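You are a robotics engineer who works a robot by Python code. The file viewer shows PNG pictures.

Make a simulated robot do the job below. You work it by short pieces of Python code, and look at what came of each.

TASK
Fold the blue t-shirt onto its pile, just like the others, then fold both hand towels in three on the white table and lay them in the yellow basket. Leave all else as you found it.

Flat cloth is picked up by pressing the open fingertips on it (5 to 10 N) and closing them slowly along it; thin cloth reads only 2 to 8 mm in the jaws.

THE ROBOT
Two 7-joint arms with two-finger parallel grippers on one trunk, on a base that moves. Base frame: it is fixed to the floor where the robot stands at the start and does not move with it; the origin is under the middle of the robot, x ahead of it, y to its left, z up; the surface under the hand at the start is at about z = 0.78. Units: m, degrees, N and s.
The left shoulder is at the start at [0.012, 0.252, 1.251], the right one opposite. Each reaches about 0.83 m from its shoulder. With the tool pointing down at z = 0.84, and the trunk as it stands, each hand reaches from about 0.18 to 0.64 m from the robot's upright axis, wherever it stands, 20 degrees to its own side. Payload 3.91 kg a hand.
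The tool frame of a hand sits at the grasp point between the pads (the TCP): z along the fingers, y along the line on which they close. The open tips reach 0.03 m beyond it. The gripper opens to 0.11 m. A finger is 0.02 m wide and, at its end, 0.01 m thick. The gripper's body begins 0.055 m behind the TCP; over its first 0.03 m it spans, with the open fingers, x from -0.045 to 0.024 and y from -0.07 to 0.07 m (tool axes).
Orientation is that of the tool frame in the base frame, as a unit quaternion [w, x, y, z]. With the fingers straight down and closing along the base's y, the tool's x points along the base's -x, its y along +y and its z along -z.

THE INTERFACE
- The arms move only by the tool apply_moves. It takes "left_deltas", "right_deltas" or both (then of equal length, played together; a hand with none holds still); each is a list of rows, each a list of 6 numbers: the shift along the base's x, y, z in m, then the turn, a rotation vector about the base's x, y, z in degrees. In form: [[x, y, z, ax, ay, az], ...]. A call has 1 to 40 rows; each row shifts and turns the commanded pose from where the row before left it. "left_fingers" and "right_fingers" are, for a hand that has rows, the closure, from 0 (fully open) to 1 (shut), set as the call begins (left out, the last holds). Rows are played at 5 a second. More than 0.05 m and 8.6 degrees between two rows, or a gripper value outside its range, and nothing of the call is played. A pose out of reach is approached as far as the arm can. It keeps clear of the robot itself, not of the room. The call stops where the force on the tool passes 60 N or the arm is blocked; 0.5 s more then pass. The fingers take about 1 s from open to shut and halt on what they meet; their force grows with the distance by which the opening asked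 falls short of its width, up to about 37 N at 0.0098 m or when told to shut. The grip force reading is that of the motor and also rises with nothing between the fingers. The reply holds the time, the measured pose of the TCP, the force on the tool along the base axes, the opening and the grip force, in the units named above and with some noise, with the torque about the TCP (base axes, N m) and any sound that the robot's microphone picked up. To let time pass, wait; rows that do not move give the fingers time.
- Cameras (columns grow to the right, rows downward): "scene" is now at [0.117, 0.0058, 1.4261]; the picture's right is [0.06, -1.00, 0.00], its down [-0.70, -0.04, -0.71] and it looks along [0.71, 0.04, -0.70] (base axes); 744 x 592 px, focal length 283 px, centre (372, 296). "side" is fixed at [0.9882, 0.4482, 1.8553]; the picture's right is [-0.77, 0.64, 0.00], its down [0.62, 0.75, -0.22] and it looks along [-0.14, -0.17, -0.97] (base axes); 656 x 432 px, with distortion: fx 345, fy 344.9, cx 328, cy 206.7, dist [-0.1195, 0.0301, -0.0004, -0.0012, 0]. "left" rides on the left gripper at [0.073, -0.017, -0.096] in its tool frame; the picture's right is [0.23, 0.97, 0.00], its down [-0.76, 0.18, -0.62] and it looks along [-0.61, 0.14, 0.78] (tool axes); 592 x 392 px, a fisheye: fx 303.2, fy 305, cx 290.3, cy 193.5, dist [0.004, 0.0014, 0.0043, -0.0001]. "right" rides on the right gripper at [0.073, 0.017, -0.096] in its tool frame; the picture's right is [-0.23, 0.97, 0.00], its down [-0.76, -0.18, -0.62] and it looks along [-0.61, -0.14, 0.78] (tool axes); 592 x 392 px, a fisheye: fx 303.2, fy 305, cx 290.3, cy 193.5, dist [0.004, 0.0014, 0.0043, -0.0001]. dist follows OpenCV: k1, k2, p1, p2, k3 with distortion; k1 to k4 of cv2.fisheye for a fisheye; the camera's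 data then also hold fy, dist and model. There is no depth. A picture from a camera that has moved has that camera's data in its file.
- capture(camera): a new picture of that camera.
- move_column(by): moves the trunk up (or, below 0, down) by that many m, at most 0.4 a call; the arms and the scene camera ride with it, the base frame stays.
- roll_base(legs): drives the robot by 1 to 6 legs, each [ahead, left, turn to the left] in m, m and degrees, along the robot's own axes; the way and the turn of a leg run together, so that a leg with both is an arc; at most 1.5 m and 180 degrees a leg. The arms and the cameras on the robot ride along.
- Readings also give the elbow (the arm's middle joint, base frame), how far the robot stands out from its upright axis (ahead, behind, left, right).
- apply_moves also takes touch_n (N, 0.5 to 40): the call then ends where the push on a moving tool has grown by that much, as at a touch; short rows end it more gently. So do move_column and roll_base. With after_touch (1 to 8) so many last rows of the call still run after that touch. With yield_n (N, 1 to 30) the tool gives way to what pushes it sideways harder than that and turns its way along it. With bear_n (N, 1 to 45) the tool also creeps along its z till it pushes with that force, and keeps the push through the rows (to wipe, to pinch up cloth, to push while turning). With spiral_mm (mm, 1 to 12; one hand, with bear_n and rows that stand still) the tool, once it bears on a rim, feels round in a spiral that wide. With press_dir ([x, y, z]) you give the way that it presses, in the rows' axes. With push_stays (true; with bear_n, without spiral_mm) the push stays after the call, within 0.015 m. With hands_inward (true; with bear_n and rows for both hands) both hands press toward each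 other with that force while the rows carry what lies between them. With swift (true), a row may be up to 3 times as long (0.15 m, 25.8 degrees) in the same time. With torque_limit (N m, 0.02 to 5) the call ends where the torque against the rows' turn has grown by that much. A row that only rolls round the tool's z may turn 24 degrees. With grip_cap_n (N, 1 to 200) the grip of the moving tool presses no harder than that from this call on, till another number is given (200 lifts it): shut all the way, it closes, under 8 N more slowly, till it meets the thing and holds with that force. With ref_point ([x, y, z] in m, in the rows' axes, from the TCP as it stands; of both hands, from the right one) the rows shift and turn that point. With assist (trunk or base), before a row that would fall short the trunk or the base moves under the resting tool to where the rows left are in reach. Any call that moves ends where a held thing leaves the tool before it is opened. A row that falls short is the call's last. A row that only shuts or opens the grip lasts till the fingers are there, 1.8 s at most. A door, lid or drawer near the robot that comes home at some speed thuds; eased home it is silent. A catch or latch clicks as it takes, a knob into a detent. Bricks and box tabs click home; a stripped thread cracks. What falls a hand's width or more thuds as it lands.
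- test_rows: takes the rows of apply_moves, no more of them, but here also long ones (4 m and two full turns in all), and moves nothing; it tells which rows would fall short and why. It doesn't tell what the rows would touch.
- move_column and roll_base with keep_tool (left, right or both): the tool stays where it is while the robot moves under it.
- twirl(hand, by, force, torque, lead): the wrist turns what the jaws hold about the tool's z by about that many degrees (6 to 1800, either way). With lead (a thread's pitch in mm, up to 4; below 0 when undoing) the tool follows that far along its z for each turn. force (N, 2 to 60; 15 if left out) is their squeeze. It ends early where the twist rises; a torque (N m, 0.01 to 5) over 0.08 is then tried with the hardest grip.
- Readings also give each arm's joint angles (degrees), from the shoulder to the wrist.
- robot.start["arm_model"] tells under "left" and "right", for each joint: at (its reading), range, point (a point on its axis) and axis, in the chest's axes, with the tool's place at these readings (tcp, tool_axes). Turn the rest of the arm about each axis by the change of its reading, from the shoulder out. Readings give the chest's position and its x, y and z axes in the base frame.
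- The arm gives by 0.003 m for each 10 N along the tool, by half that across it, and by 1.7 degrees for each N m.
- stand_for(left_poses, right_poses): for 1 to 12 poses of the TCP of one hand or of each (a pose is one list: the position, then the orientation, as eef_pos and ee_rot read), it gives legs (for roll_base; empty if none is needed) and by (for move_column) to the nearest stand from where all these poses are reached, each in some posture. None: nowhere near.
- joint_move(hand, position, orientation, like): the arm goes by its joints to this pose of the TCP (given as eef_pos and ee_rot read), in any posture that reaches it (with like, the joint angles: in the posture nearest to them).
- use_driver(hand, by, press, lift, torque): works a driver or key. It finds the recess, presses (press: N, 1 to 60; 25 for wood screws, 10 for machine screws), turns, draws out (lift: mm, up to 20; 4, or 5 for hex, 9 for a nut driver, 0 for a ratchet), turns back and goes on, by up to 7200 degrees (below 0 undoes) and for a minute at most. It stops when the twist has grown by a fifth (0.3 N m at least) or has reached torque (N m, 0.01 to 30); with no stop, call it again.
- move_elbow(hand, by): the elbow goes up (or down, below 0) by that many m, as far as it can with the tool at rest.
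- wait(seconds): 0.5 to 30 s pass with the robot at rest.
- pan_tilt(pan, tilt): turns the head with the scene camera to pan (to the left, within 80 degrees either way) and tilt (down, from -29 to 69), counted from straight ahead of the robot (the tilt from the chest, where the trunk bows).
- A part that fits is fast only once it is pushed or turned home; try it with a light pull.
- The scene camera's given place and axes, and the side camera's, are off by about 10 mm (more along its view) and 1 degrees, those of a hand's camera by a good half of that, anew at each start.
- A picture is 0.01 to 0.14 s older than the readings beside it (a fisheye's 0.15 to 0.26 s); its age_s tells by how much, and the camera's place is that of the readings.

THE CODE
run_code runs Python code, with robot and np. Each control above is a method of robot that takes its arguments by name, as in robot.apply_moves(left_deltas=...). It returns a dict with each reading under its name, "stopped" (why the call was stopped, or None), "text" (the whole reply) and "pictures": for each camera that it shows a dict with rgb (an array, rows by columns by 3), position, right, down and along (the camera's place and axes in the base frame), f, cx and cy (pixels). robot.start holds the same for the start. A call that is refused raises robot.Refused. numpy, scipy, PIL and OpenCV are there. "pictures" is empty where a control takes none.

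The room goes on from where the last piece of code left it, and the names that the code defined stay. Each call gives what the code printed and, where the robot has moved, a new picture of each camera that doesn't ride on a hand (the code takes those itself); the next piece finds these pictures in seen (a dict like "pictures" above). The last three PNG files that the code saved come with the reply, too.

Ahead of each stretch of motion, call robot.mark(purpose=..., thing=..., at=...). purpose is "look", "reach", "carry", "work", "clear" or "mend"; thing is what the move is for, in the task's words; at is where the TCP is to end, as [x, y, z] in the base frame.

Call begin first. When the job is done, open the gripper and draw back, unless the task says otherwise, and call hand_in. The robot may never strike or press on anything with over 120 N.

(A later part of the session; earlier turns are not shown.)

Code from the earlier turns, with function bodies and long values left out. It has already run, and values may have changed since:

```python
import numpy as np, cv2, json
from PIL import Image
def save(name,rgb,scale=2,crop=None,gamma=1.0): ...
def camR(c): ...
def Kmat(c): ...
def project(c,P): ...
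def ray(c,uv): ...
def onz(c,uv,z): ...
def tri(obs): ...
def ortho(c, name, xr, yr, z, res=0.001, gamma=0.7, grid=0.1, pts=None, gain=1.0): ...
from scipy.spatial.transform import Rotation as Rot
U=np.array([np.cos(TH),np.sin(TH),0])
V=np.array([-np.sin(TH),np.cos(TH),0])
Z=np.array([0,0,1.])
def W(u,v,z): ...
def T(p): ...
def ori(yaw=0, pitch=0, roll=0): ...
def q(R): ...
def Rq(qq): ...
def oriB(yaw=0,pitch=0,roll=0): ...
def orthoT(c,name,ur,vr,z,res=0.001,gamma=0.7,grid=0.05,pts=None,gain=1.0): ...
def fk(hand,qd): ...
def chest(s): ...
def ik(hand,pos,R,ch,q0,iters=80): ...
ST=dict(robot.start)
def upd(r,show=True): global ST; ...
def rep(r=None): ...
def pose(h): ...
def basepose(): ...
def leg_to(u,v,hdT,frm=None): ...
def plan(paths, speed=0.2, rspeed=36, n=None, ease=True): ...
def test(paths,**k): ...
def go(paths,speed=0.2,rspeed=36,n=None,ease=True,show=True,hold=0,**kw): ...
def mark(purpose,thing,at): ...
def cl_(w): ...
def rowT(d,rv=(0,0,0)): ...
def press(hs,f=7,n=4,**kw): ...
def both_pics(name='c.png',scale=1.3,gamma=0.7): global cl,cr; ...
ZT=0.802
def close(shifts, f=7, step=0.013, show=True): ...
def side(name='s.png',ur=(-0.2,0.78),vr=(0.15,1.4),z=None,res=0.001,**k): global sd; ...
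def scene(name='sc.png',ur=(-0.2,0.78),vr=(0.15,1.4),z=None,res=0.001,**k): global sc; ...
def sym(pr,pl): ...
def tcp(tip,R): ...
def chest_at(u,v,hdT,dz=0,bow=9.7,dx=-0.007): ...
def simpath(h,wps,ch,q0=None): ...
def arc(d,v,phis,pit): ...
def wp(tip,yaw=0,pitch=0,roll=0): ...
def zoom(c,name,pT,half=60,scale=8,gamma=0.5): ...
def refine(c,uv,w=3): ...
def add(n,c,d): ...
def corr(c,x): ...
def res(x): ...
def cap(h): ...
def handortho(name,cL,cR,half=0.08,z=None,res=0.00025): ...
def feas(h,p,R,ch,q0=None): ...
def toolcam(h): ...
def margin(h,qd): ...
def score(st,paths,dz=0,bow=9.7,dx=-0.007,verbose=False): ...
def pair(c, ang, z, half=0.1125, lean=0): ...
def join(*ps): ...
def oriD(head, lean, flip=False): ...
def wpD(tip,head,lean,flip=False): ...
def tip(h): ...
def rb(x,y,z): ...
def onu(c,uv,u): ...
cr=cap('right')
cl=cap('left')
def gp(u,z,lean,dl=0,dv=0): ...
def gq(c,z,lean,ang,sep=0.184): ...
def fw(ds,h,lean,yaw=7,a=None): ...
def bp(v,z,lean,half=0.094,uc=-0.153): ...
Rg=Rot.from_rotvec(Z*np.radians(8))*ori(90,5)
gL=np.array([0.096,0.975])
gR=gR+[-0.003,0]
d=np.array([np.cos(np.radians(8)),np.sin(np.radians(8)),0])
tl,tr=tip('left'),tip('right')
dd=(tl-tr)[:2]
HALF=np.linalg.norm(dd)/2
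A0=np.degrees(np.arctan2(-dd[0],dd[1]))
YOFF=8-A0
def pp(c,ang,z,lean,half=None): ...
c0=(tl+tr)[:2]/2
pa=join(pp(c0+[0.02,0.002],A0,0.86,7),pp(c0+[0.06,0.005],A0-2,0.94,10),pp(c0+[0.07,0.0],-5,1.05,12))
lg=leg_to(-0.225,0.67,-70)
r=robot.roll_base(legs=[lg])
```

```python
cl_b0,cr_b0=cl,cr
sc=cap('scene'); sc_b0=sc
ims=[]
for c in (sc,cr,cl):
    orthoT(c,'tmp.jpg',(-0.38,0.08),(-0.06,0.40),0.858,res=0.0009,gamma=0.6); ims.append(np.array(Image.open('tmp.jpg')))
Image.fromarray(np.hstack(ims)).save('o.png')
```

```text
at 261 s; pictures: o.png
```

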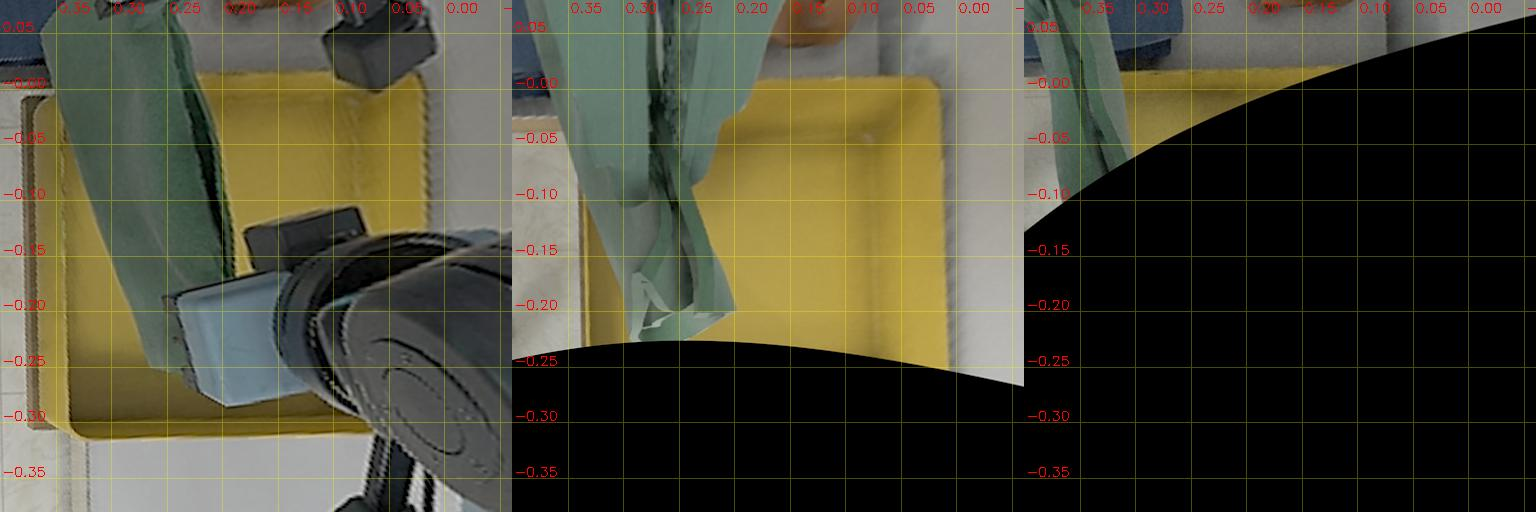

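```python
UB=-0.150
pa=join(pp((-0.14,0.22),-85,1.03,17),pp((UB,0.12),-88,0.985,21),pp((UB,0.095),-88,0.93,22))
r=test(pa,speed=0.16)
if 'every row' in r['text']:
    go(pa,speed=0.16)
    print(ST['left_elbow'],T(ST['left_elbow']),T(ST['right_elbow']))
    both_pics('c.png',1.3)
    sc=cap('scene'); zoom(sc,'z.png',(UB,0.15,0.85),half=100,scale=5)
```

```text
test 11 rows: every row is in reach
  l T [-0.0591  0.1099  0.9584] F [-0.6 -0.1 -0.1] w 0.0068 g 19.7 q [97, 3, -109, 64, -102, 57, -37]
  r T [-0.2431  0.1033  0.9585] F [0.2 0.3 0. ] w 0.0072 g 19.1 q [87, 36, -93, 96, 57, -76, -10]
  >> left joints allow a turn about the tool's z of: [130.0, -230.0]
  >> right joints allow a turn about the tool's z of: [250.0, -170.0]
  >> stops so far: 2
[0.7939, 0.1681, 1.2291] [0.1098 0.4187 1.2291] [-0.5381  0.2596  1.1899]
at 265 s; pictures: scene, side, c.png, z.png
```

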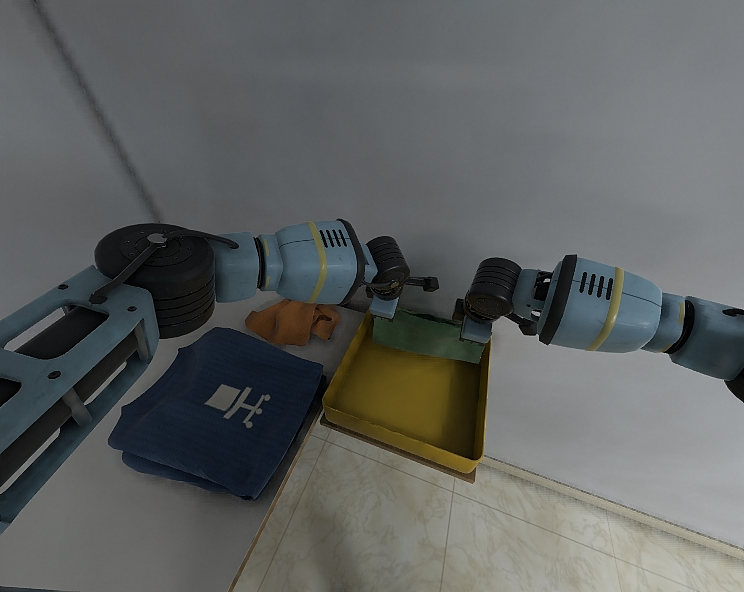

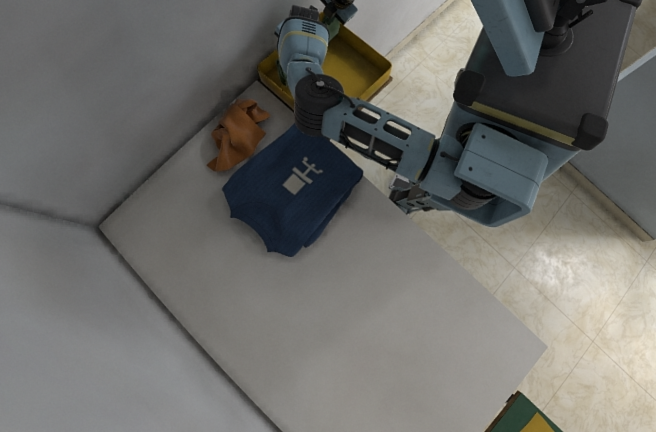

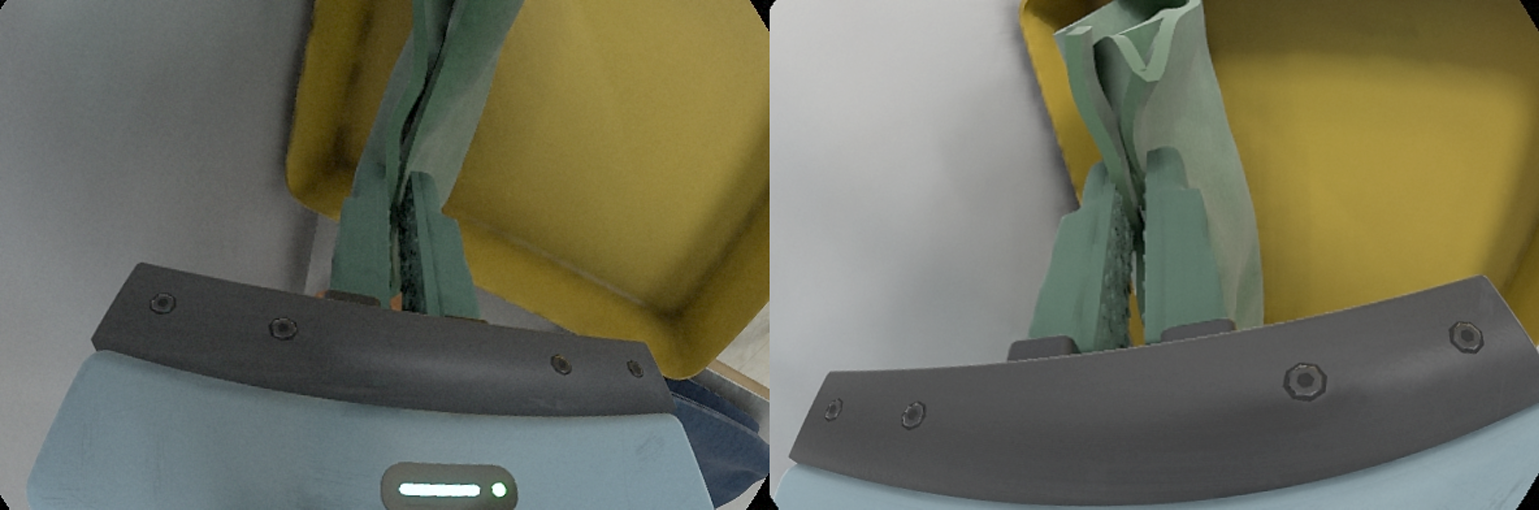

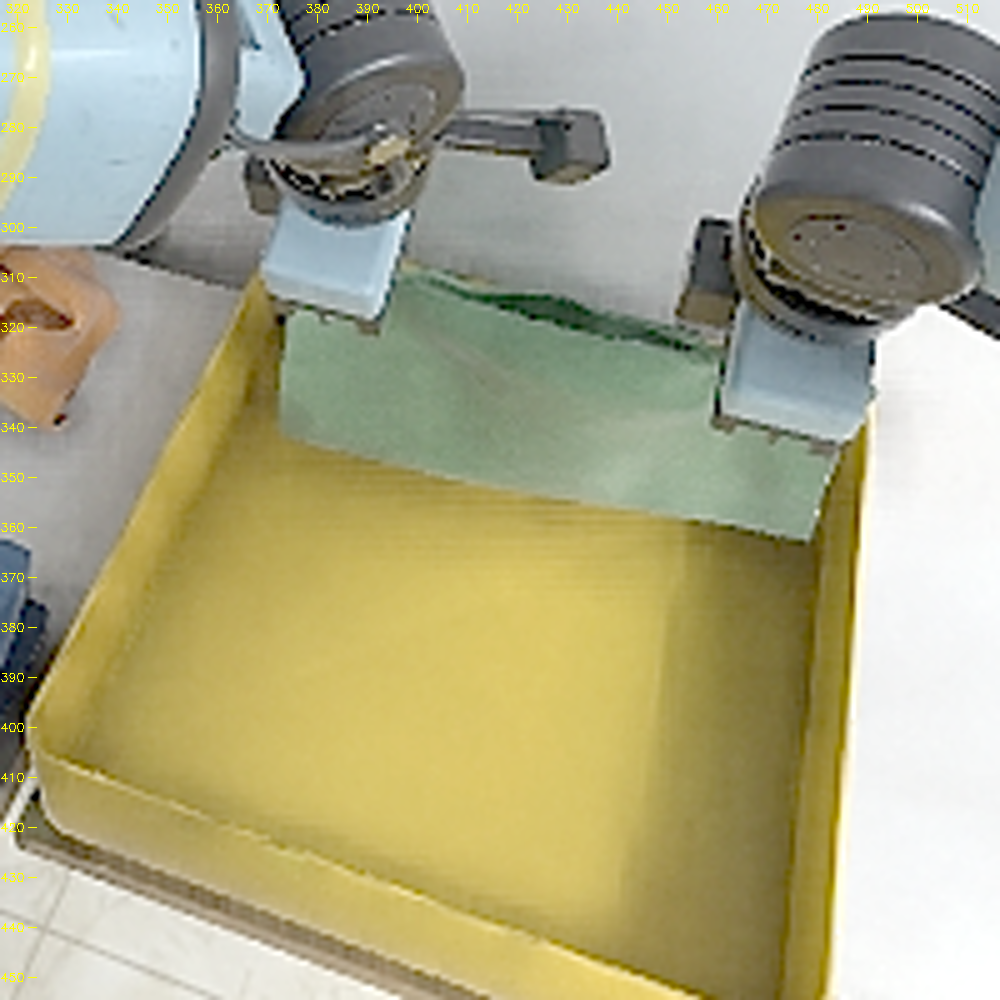

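```python
def onv(c,uv,v):
    o=np.array(c['position']); d=np.array(ray(c,uv)).reshape(-1)[-3:]
    oT=T(o); dT=np.array([d@U,d@V,d@Z]); return oT+dT*(v-oT[1])/dT[1]
print(ray(sc,(372,342)))
for uv in((372.3,342),(479,363)):
    print([onv(sc,uv,v).round(3) for v in(0.09,0.10,0.11)])
for uv in((362,337),(331,404),(479.5,368),(474,450)):
    print('floor',T(onz(sc,uv,0.787)).round(3))
for uv in((369,308),(323,400),(491,338),(482,450)):
    print('rim',T(onz(sc,uv,0.858)).round(3))
print(tip('left'),tip('right'))
```

```text
[[ 0.2694 -0.5392 -0.7979]]
[array([-0.01 ,  0.09 ,  0.764]), array([-0.014,  0.1  ,  0.778]), array([-0.017,  0.11 ,  0.792])]
[array([-0.297,  0.09 ,  0.816]), array([-0.295,  0.1  ,  0.829]), array([-0.293,  0.11 ,  0.842])]
floor [[0.017 0.101 0.787]]
floor [[0.009 0.31  0.787]]
floor [[-0.306  0.083  0.787]]
floor [[-0.315  0.29   0.787]]
rim [[0.016 0.051 0.858]]
rim [[0.008 0.336 0.858]]
rim [[-0.311  0.035  0.858]]
rim [[-0.314  0.315  0.858]]
[-0.0585  0.0988  0.9306] [-0.2424  0.0922  0.9306]
at 265 s; pictures: none, as the robot has not moved
```

```python
UB=-0.146
pa=join(pp((UB,0.103),-88,0.906,23),pp((UB,0.142),-88,0.872,24),pp((UB,0.182),-88,0.836,23),pp((UB,0.208),-88,0.805,21))
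r=test(pa,speed=0.08)
if 'every row' in r['text']:
    go(pa,speed=0.08)
    both_pics('c.png',1.3)
    sc=cap('scene'); zoom(sc,'z.png',(UB,0.15,0.85),half=100,scale=5)
    print(tip('left'),tip('right'))
```

```text
test 12 rows: every row is in reach
  l T [-0.0542  0.2218  0.8332] F [-0.4 -0.3  0.5] w 0.0068 g 20.6 q [89, 11, -120, 85, -124, 51, -10]
  r T [-0.2379  0.216   0.833 ] F [ 0.5 -0.2  0.6] w 0.0072 g 18.0 q [74, 33, -102, 104, 40, -74, 10]
  >> left joints allow a turn about the tool's z of: [170.0, -220.0]
  >> right joints allow a turn about the tool's z of: [230.0, -210.0]
  >> stops so far: 2
[-0.0534  0.2108  0.8053] [-0.2373  0.2051  0.805 ]
at 269 s; pictures: scene, side, c.png, z.png
```

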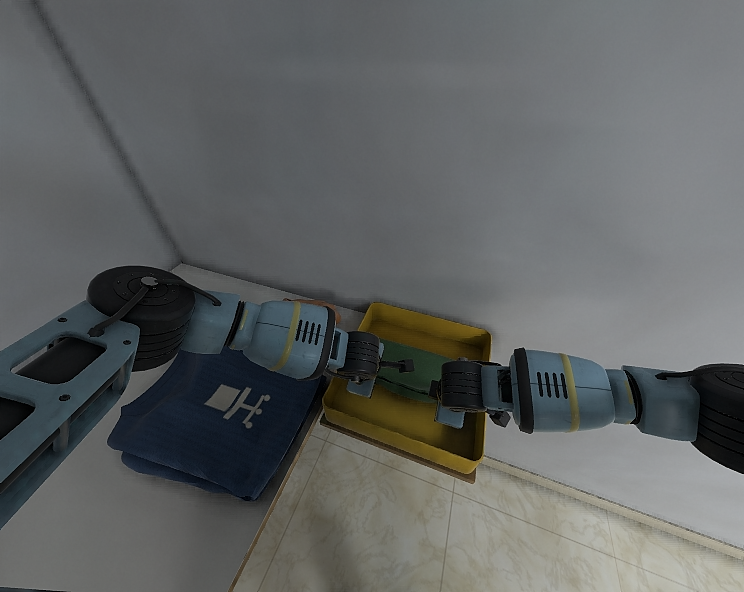

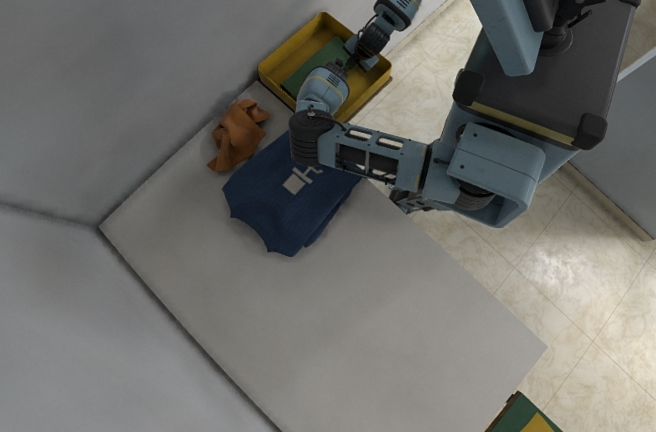

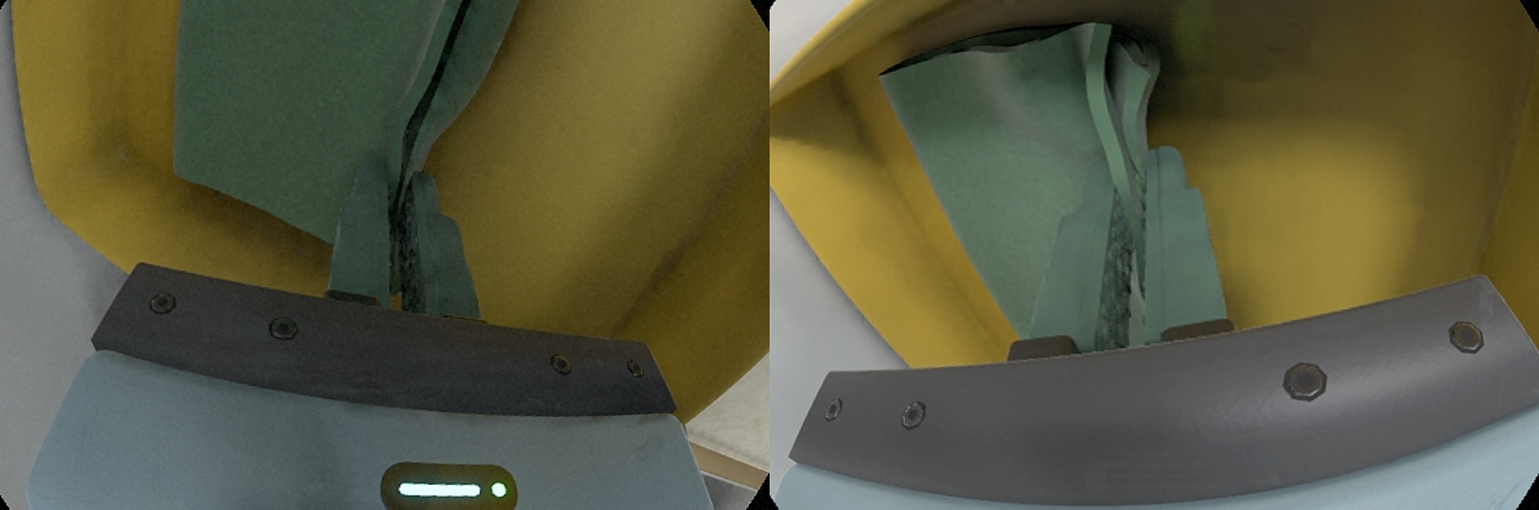

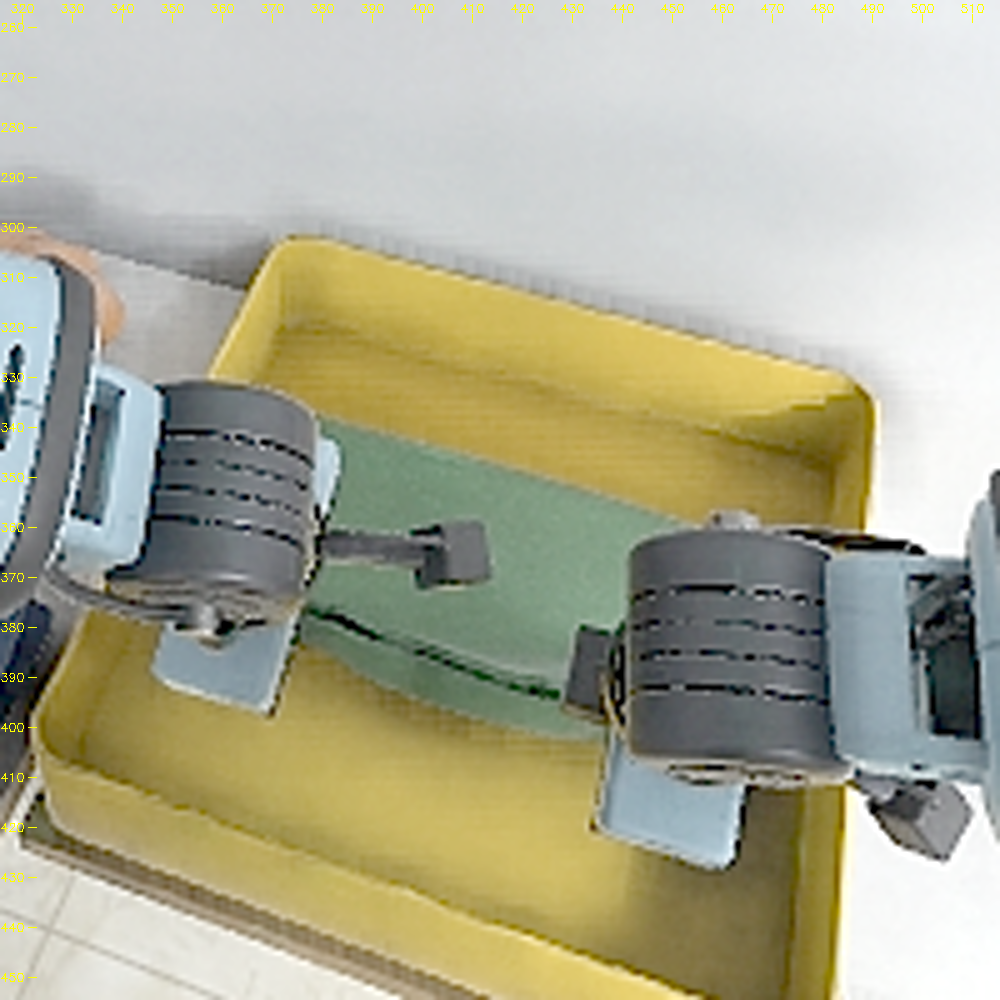

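```python
mark('clear','green hand towel',(-0.146,0.26,1.0))
r=robot.apply_moves(left_deltas=[rowT((0,0,-0.002))]*2,right_deltas=[rowT((0,0,-0.002))]*2,left_fingers=cl_(0.024),right_fingers=cl_(0.024)); upd(r,False)
pa=join(pp((UB,0.226),-88,0.806,14),pp((UB,0.25),-88,0.816,5),pp((UB,0.26),-88,0.87,4),pp((UB+0.02,0.265),-84,0.97,5))
r=test(pa,speed=0.12)
if 'every row' in r['text']:
    go(pa,speed=0.12)
    both_pics('c.png',1.3)
    sc=cap('scene'); zoom(sc,'z.png',(UB,0.15,0.85),half=100,scale=5)
    print(tip('left'),tip('right'))
```

```text
test 10 rows: every row is in reach
  l T [-0.0348  0.2782  0.9995] F [-0.4  0.5  0.6] w 0.0239 g 0.1 q [108, 21, -111, 102, -91, 69, -21]
  r T [-0.2174  0.2574  0.9998] F [ 0.3  0.3 -0.4] w 0.0243 g 0.3 q [89, 34, -89, 115, 75, -89, 2]
  >> left joints allow a turn about the tool's z of: [150.0, -190.0]
  >> right joints allow a turn about the tool's z of: [180.0, -170.0]
  >> stops so far: 2
[-0.0343  0.2756  0.9696] [-0.2169  0.2549  0.9699]
at 272 s; pictures: scene, side, c.png, z.png
```

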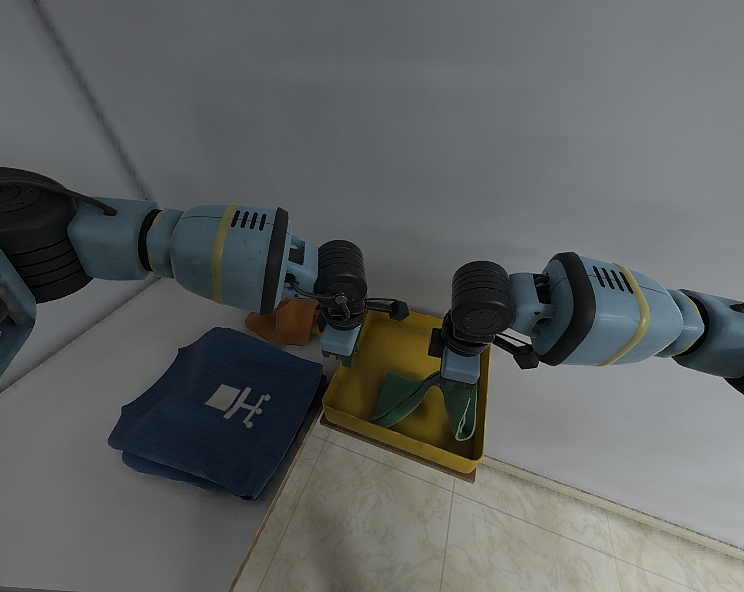

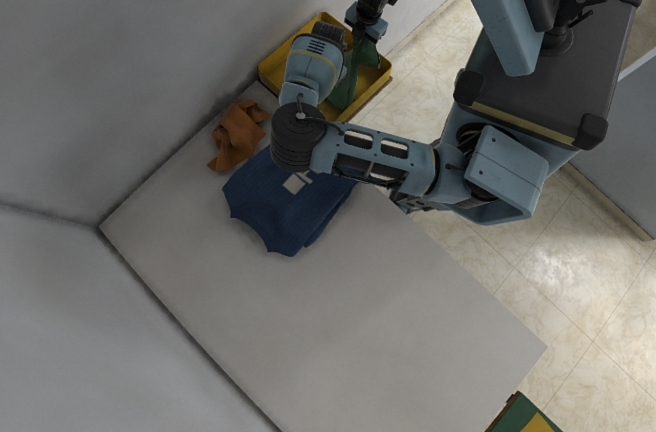

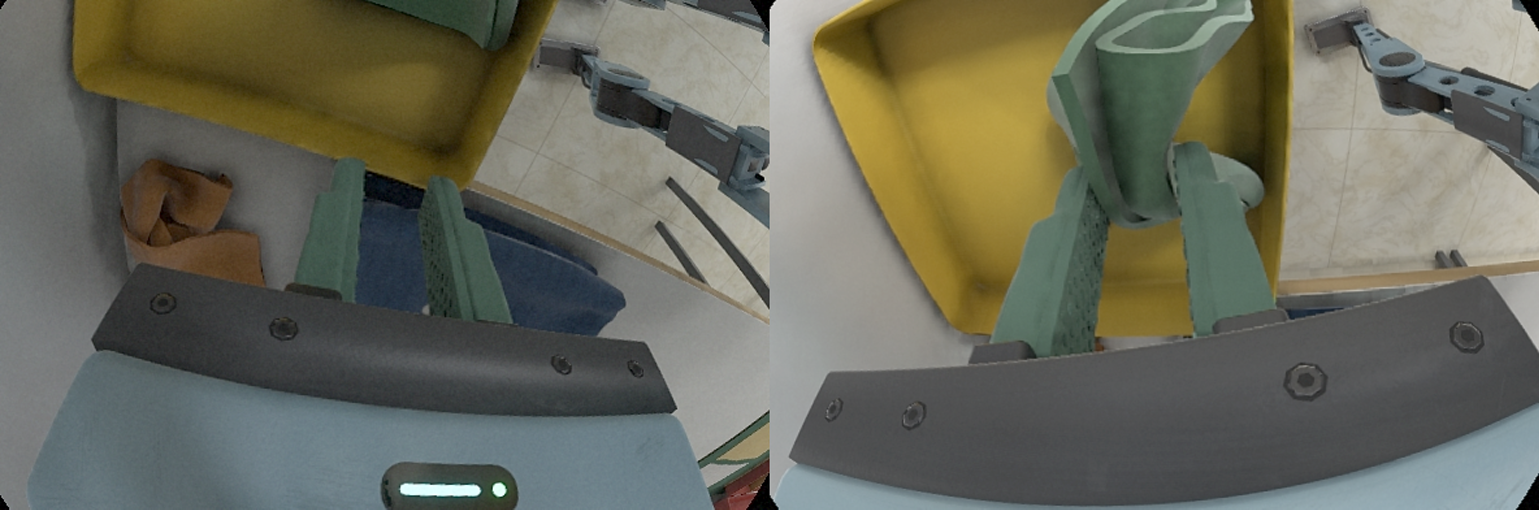

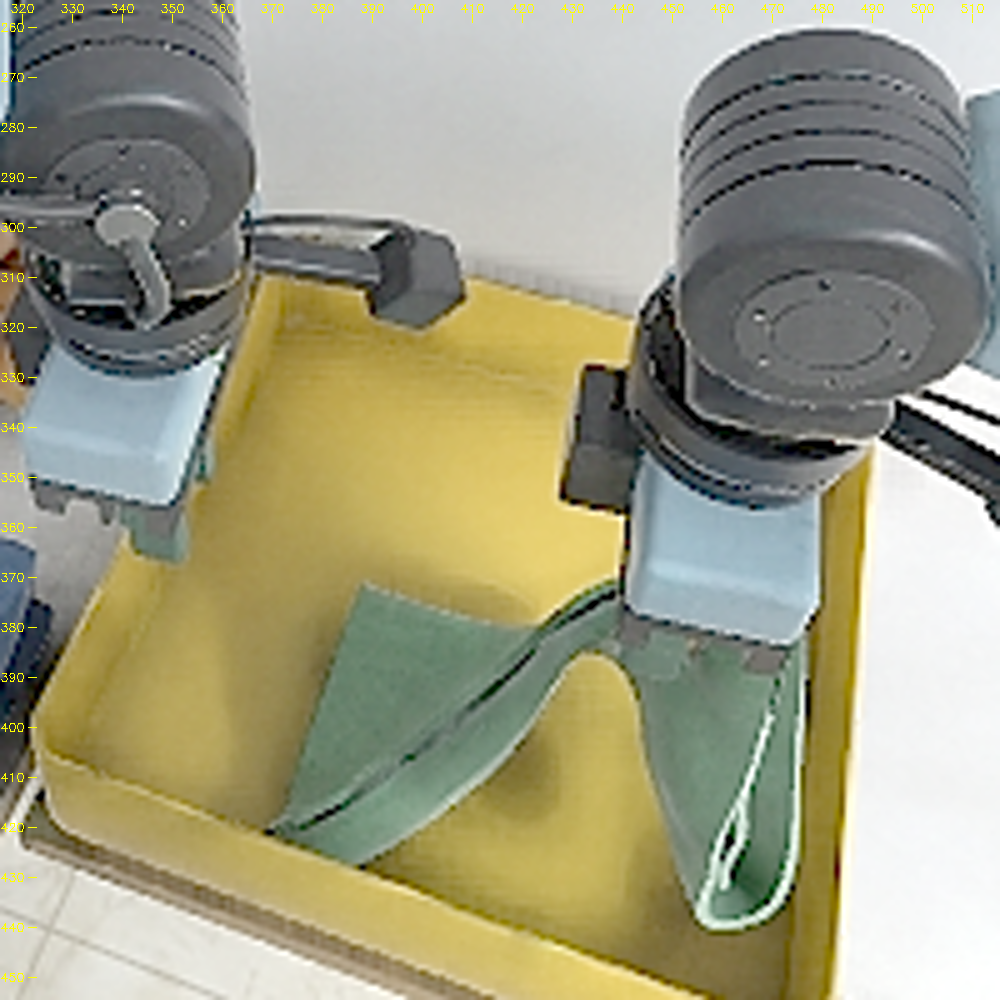

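```python
sd=cap('side')
a=zoom(sd,None,(-0.15,0.24,0.85),half=50,scale=8)
b=zoom(sc,None,(-0.16,0.25,0.85),half=66,scale=6)
Image.fromarray(np.hstack([a[:792],b[:792]])).save('z.png')
save('cr.png',cr['rgb'],2.2,gamma=0.8)
save('cl.png',cl['rgb'],2.2,gamma=0.6)
for uv in((388,371.5),(369,421),(387,428),(422,380)):
    print([T(onz(sc,uv,z)).round(3) for z in(0.79,0.81)])
```

```text
[array([[-0.088,  0.181,  0.79 ]]), array([[-0.091,  0.193,  0.81 ]])]
[array([[-0.088,  0.315,  0.79 ]]), array([[-0.091,  0.323,  0.81 ]])]
[array([[-0.131,  0.315,  0.79 ]]), array([[-0.132,  0.323,  0.81 ]])]
[array([[-0.174,  0.173,  0.79 ]]), array([[-0.175,  0.185,  0.81 ]])]
at 272 s; pictures: z.png, cr.png, cl.png
```

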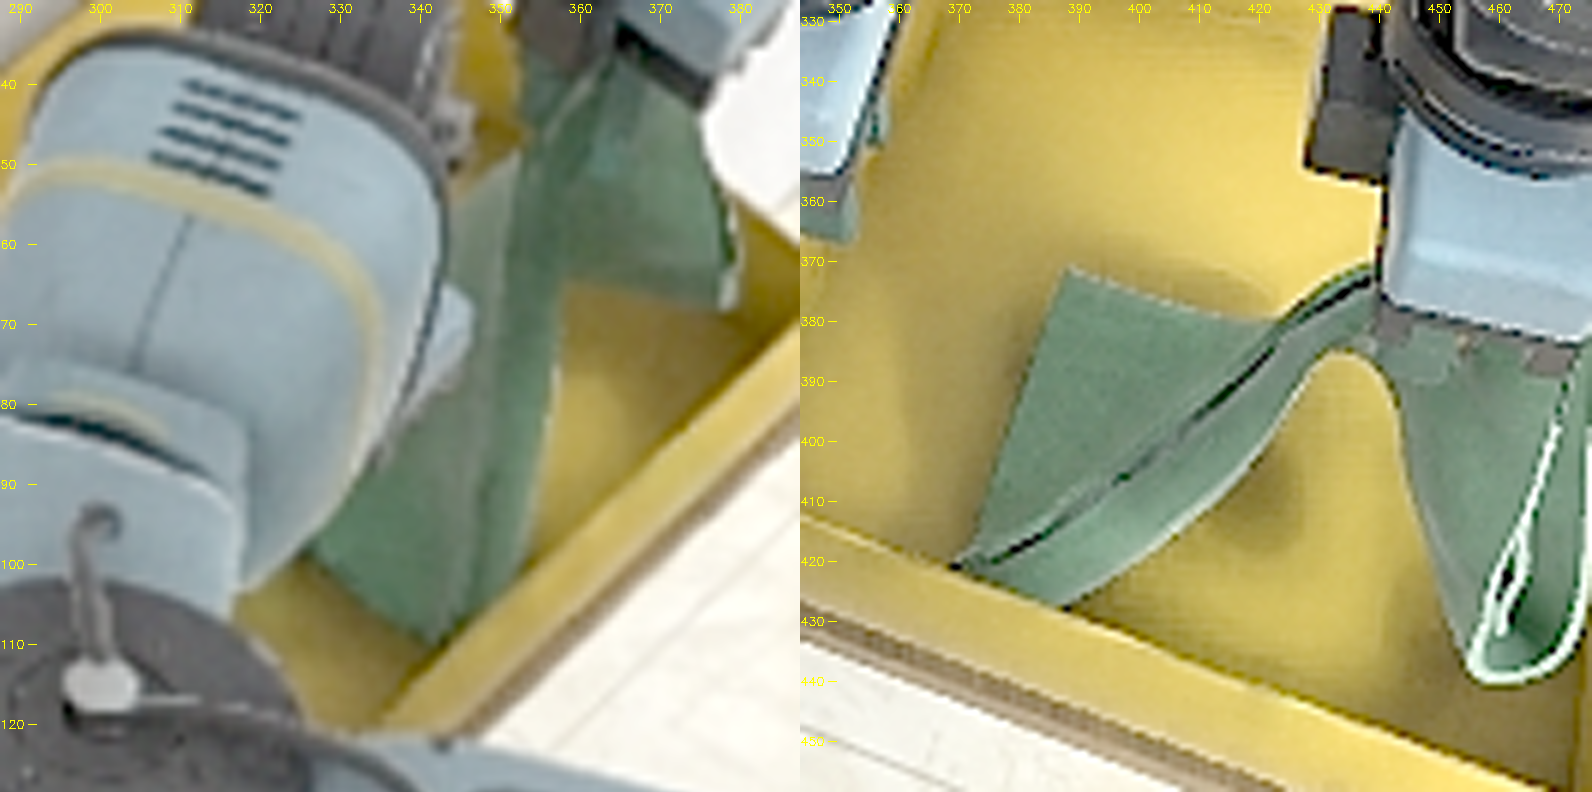

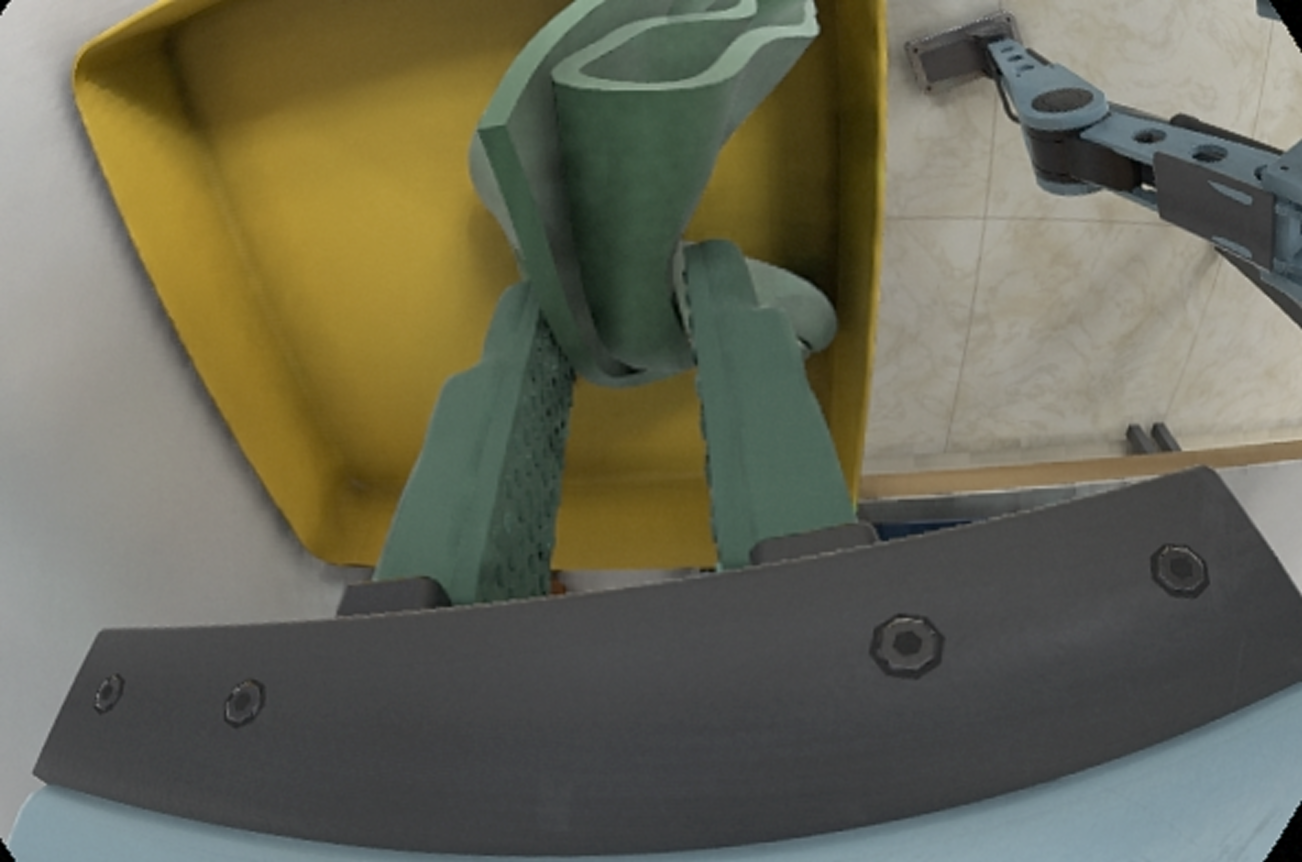

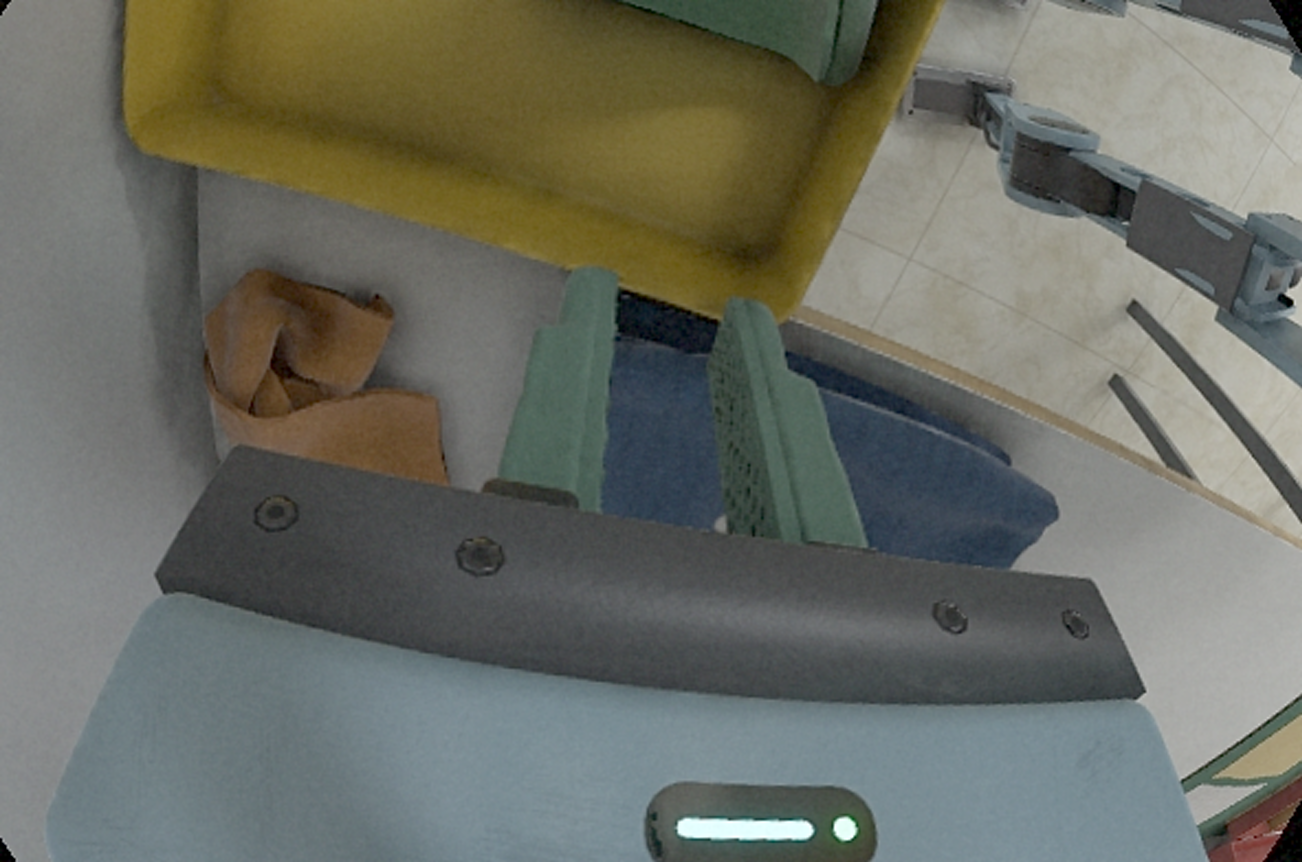

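```python
mark('mend','green hand towel',(-0.09,0.19,1.07))
r=robot.apply_moves(right_deltas=[[0]*6]*2,left_deltas=[rowT((0.01,0,0.005)),rowT((0.025,0,0.01))],right_fingers=1.0); upd(r)
_,RR=pose('right'); _,RL=pose('left')
RR2=Rot.from_rotvec(Z*np.radians(-86))*ori(90,8)
RL2=Rot.from_rotvec(Z*np.radians(-75))*ori(90,5)
pa={'right':[(tcp((-0.20,0.23,1.005),RR),RR),(tcp((-0.10,0.19,1.04),RR2),RR2)],
    'left':[(tcp((0.07,0.29,1.01),RL2),RL2),(tcp((0.15,0.28,1.03),RL2),RL2)]}
if ST['right_width']>0.003 and 'every row' in test(pa,speed=0.1)['text']:
    go(pa,speed=0.1,hold=1)
    both_pics('c.png',1.3)
    sc=cap('scene'); sd=cap('side')
    a=zoom(sd,None,(-0.08,0.18,0.88),half=50,scale=8)
    b=zoom(sc,None,(-0.10,0.2,0.88),half=80,scale=5)
    Image.fromarray(np.hstack([a,b])).save('z.png')
    print(tip('left'),tip('right'))
```

```text
l T [0.001  0.2781 1.0148] F [-0.2  0.1  0.3] w 0.0239 g 0.0 q [109, 26, -111, 103, -90, 70, -25]
  r T [-0.2173  0.2573  0.9993] F [0.4 0.1 0.1] w 0.0068 g 23.0 q [89, 34, -89, 115, 75, -89, 2]
  >> left joints allow a turn about the tool's z of: [140.0, -210.0]
  >> right joints allow a turn about the tool's z of: [180.0, -170.0]
  >> stops so far: 2
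test 11 rows: every row is in reach
  l T [0.1484 0.2823 1.0599] F [-0.5  0.   0.2] w 0.0239 g 0.0 q [114, 44, -111, 100, -85, 75, -39]
  r T [-0.1008  0.1942  1.0702] F [ 0.1  0.5 -0.3] w 0.0068 g 23.0 q [97, 14, -86, 86, 79, -93, -4]
  >> left joints allow a turn about the tool's z of: [130.0, -210.0]
  >> right joints allow a turn about the tool's z of: [180.0, -160.0]
  >> stops so far: 2
[0.1491 0.2797 1.03  ] [-0.1006  0.19    1.0405]
at 279 s; pictures: scene, side, c.png, z.png
```

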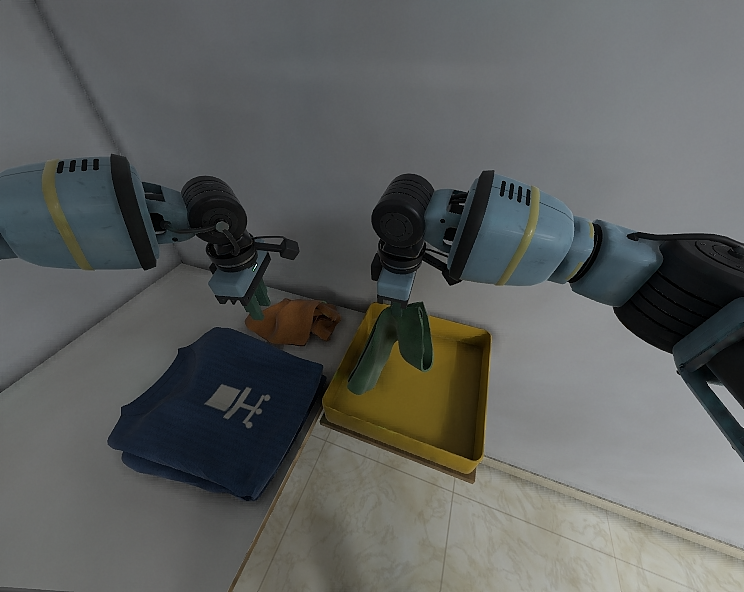

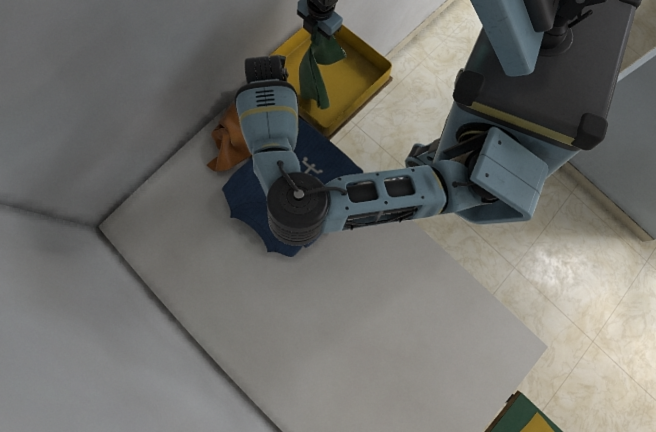

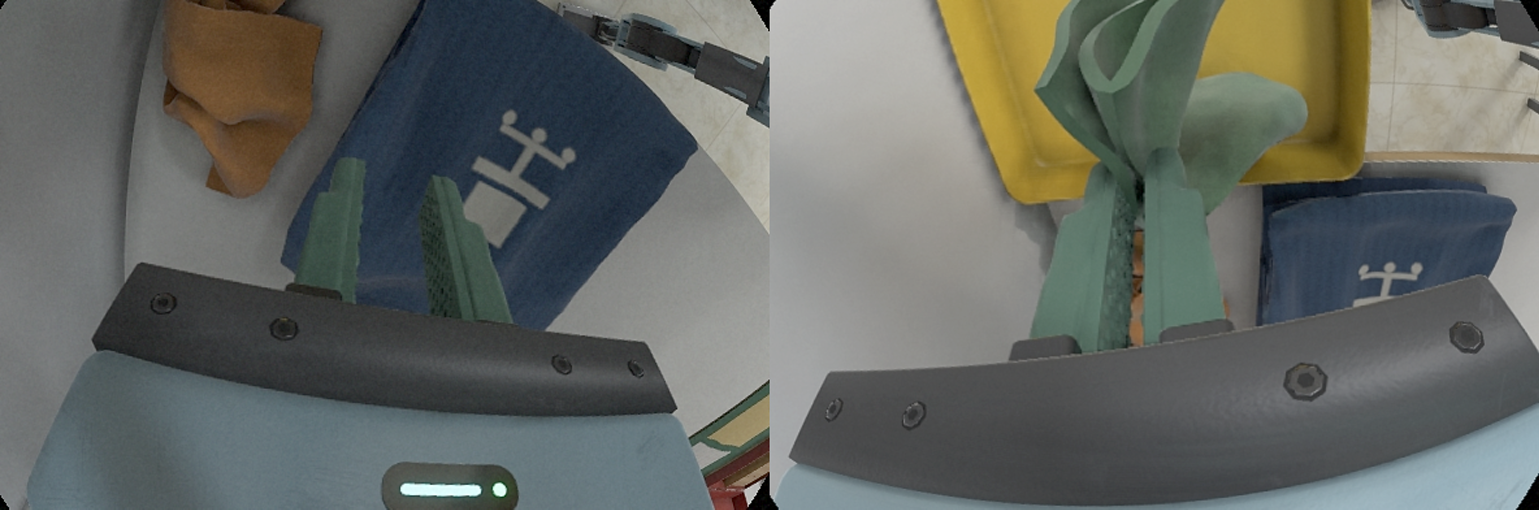

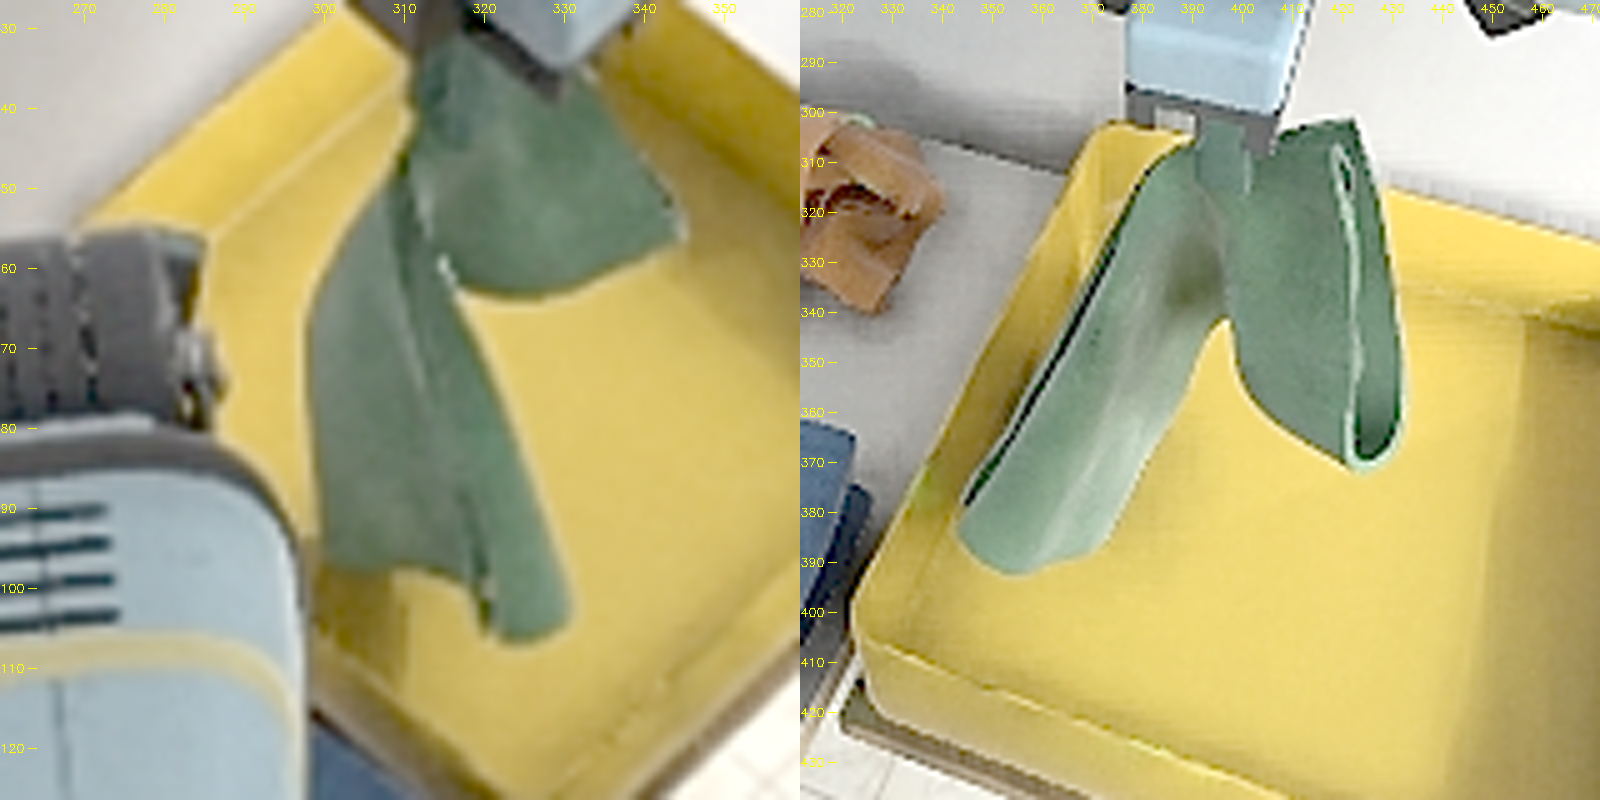

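```python
cl_o1=cl
def tt(*a):
    r=tri(list(a)); return r
print(tri([(sd,(320,103)),(sc,(344.5,379))]))
for nm,a,b in(('flapcorner',(320,103),(344.5,379)),('bulb',(327,105),(355,392)),('bulb back',(331,100),(370,387)),('rfar',(344.5,56),(424,371))):
    r=tri([(sd,a),(sc,b)]); p=r[0] if isinstance(r,tuple) else r
    print(nm,T(p).round(3), r[1:] if isinstance(r,tuple) else '')
for z in(0.79,0.81,0.83): print('farleft',T(onz(sd,(300,97),z)).round(3),T(onz(sd,(297.5,72),z+0.08)).round(3))
save('cr.png',cr['rgb'],2.2,gamma=0.8)
save('cl.png',cl['rgb'][:200,80:330],5,gamma=0.6)
```

```text
(array([0.673 , 0.0226, 0.9007]), [0.007930494049577259, 0.0079304940495774])
flapcorner [-0.026  0.287  0.901] ([0.007930494049577259, 0.0079304940495774],)
bulb [-0.05   0.292  0.867] ([0.006119212290107953, 0.006119212290107953],)
bulb back [-0.075  0.278  0.866] ([0.0025088579924753534, 0.0025088579924752987],)
rfar [-0.177  0.241  0.946] ([0.0056925441460456815, 0.005692544146045733],)
farleft [[-0.037  0.166  0.79 ]] [[-0.068  0.131  0.87 ]]
farleft [[-0.03   0.175  0.81 ]] [[-0.06   0.142  0.89 ]]
farleft [[-0.023  0.185  0.83 ]] [[-0.052  0.153  0.91 ]]
at 279 s; pictures: cr.png, cl.png
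```

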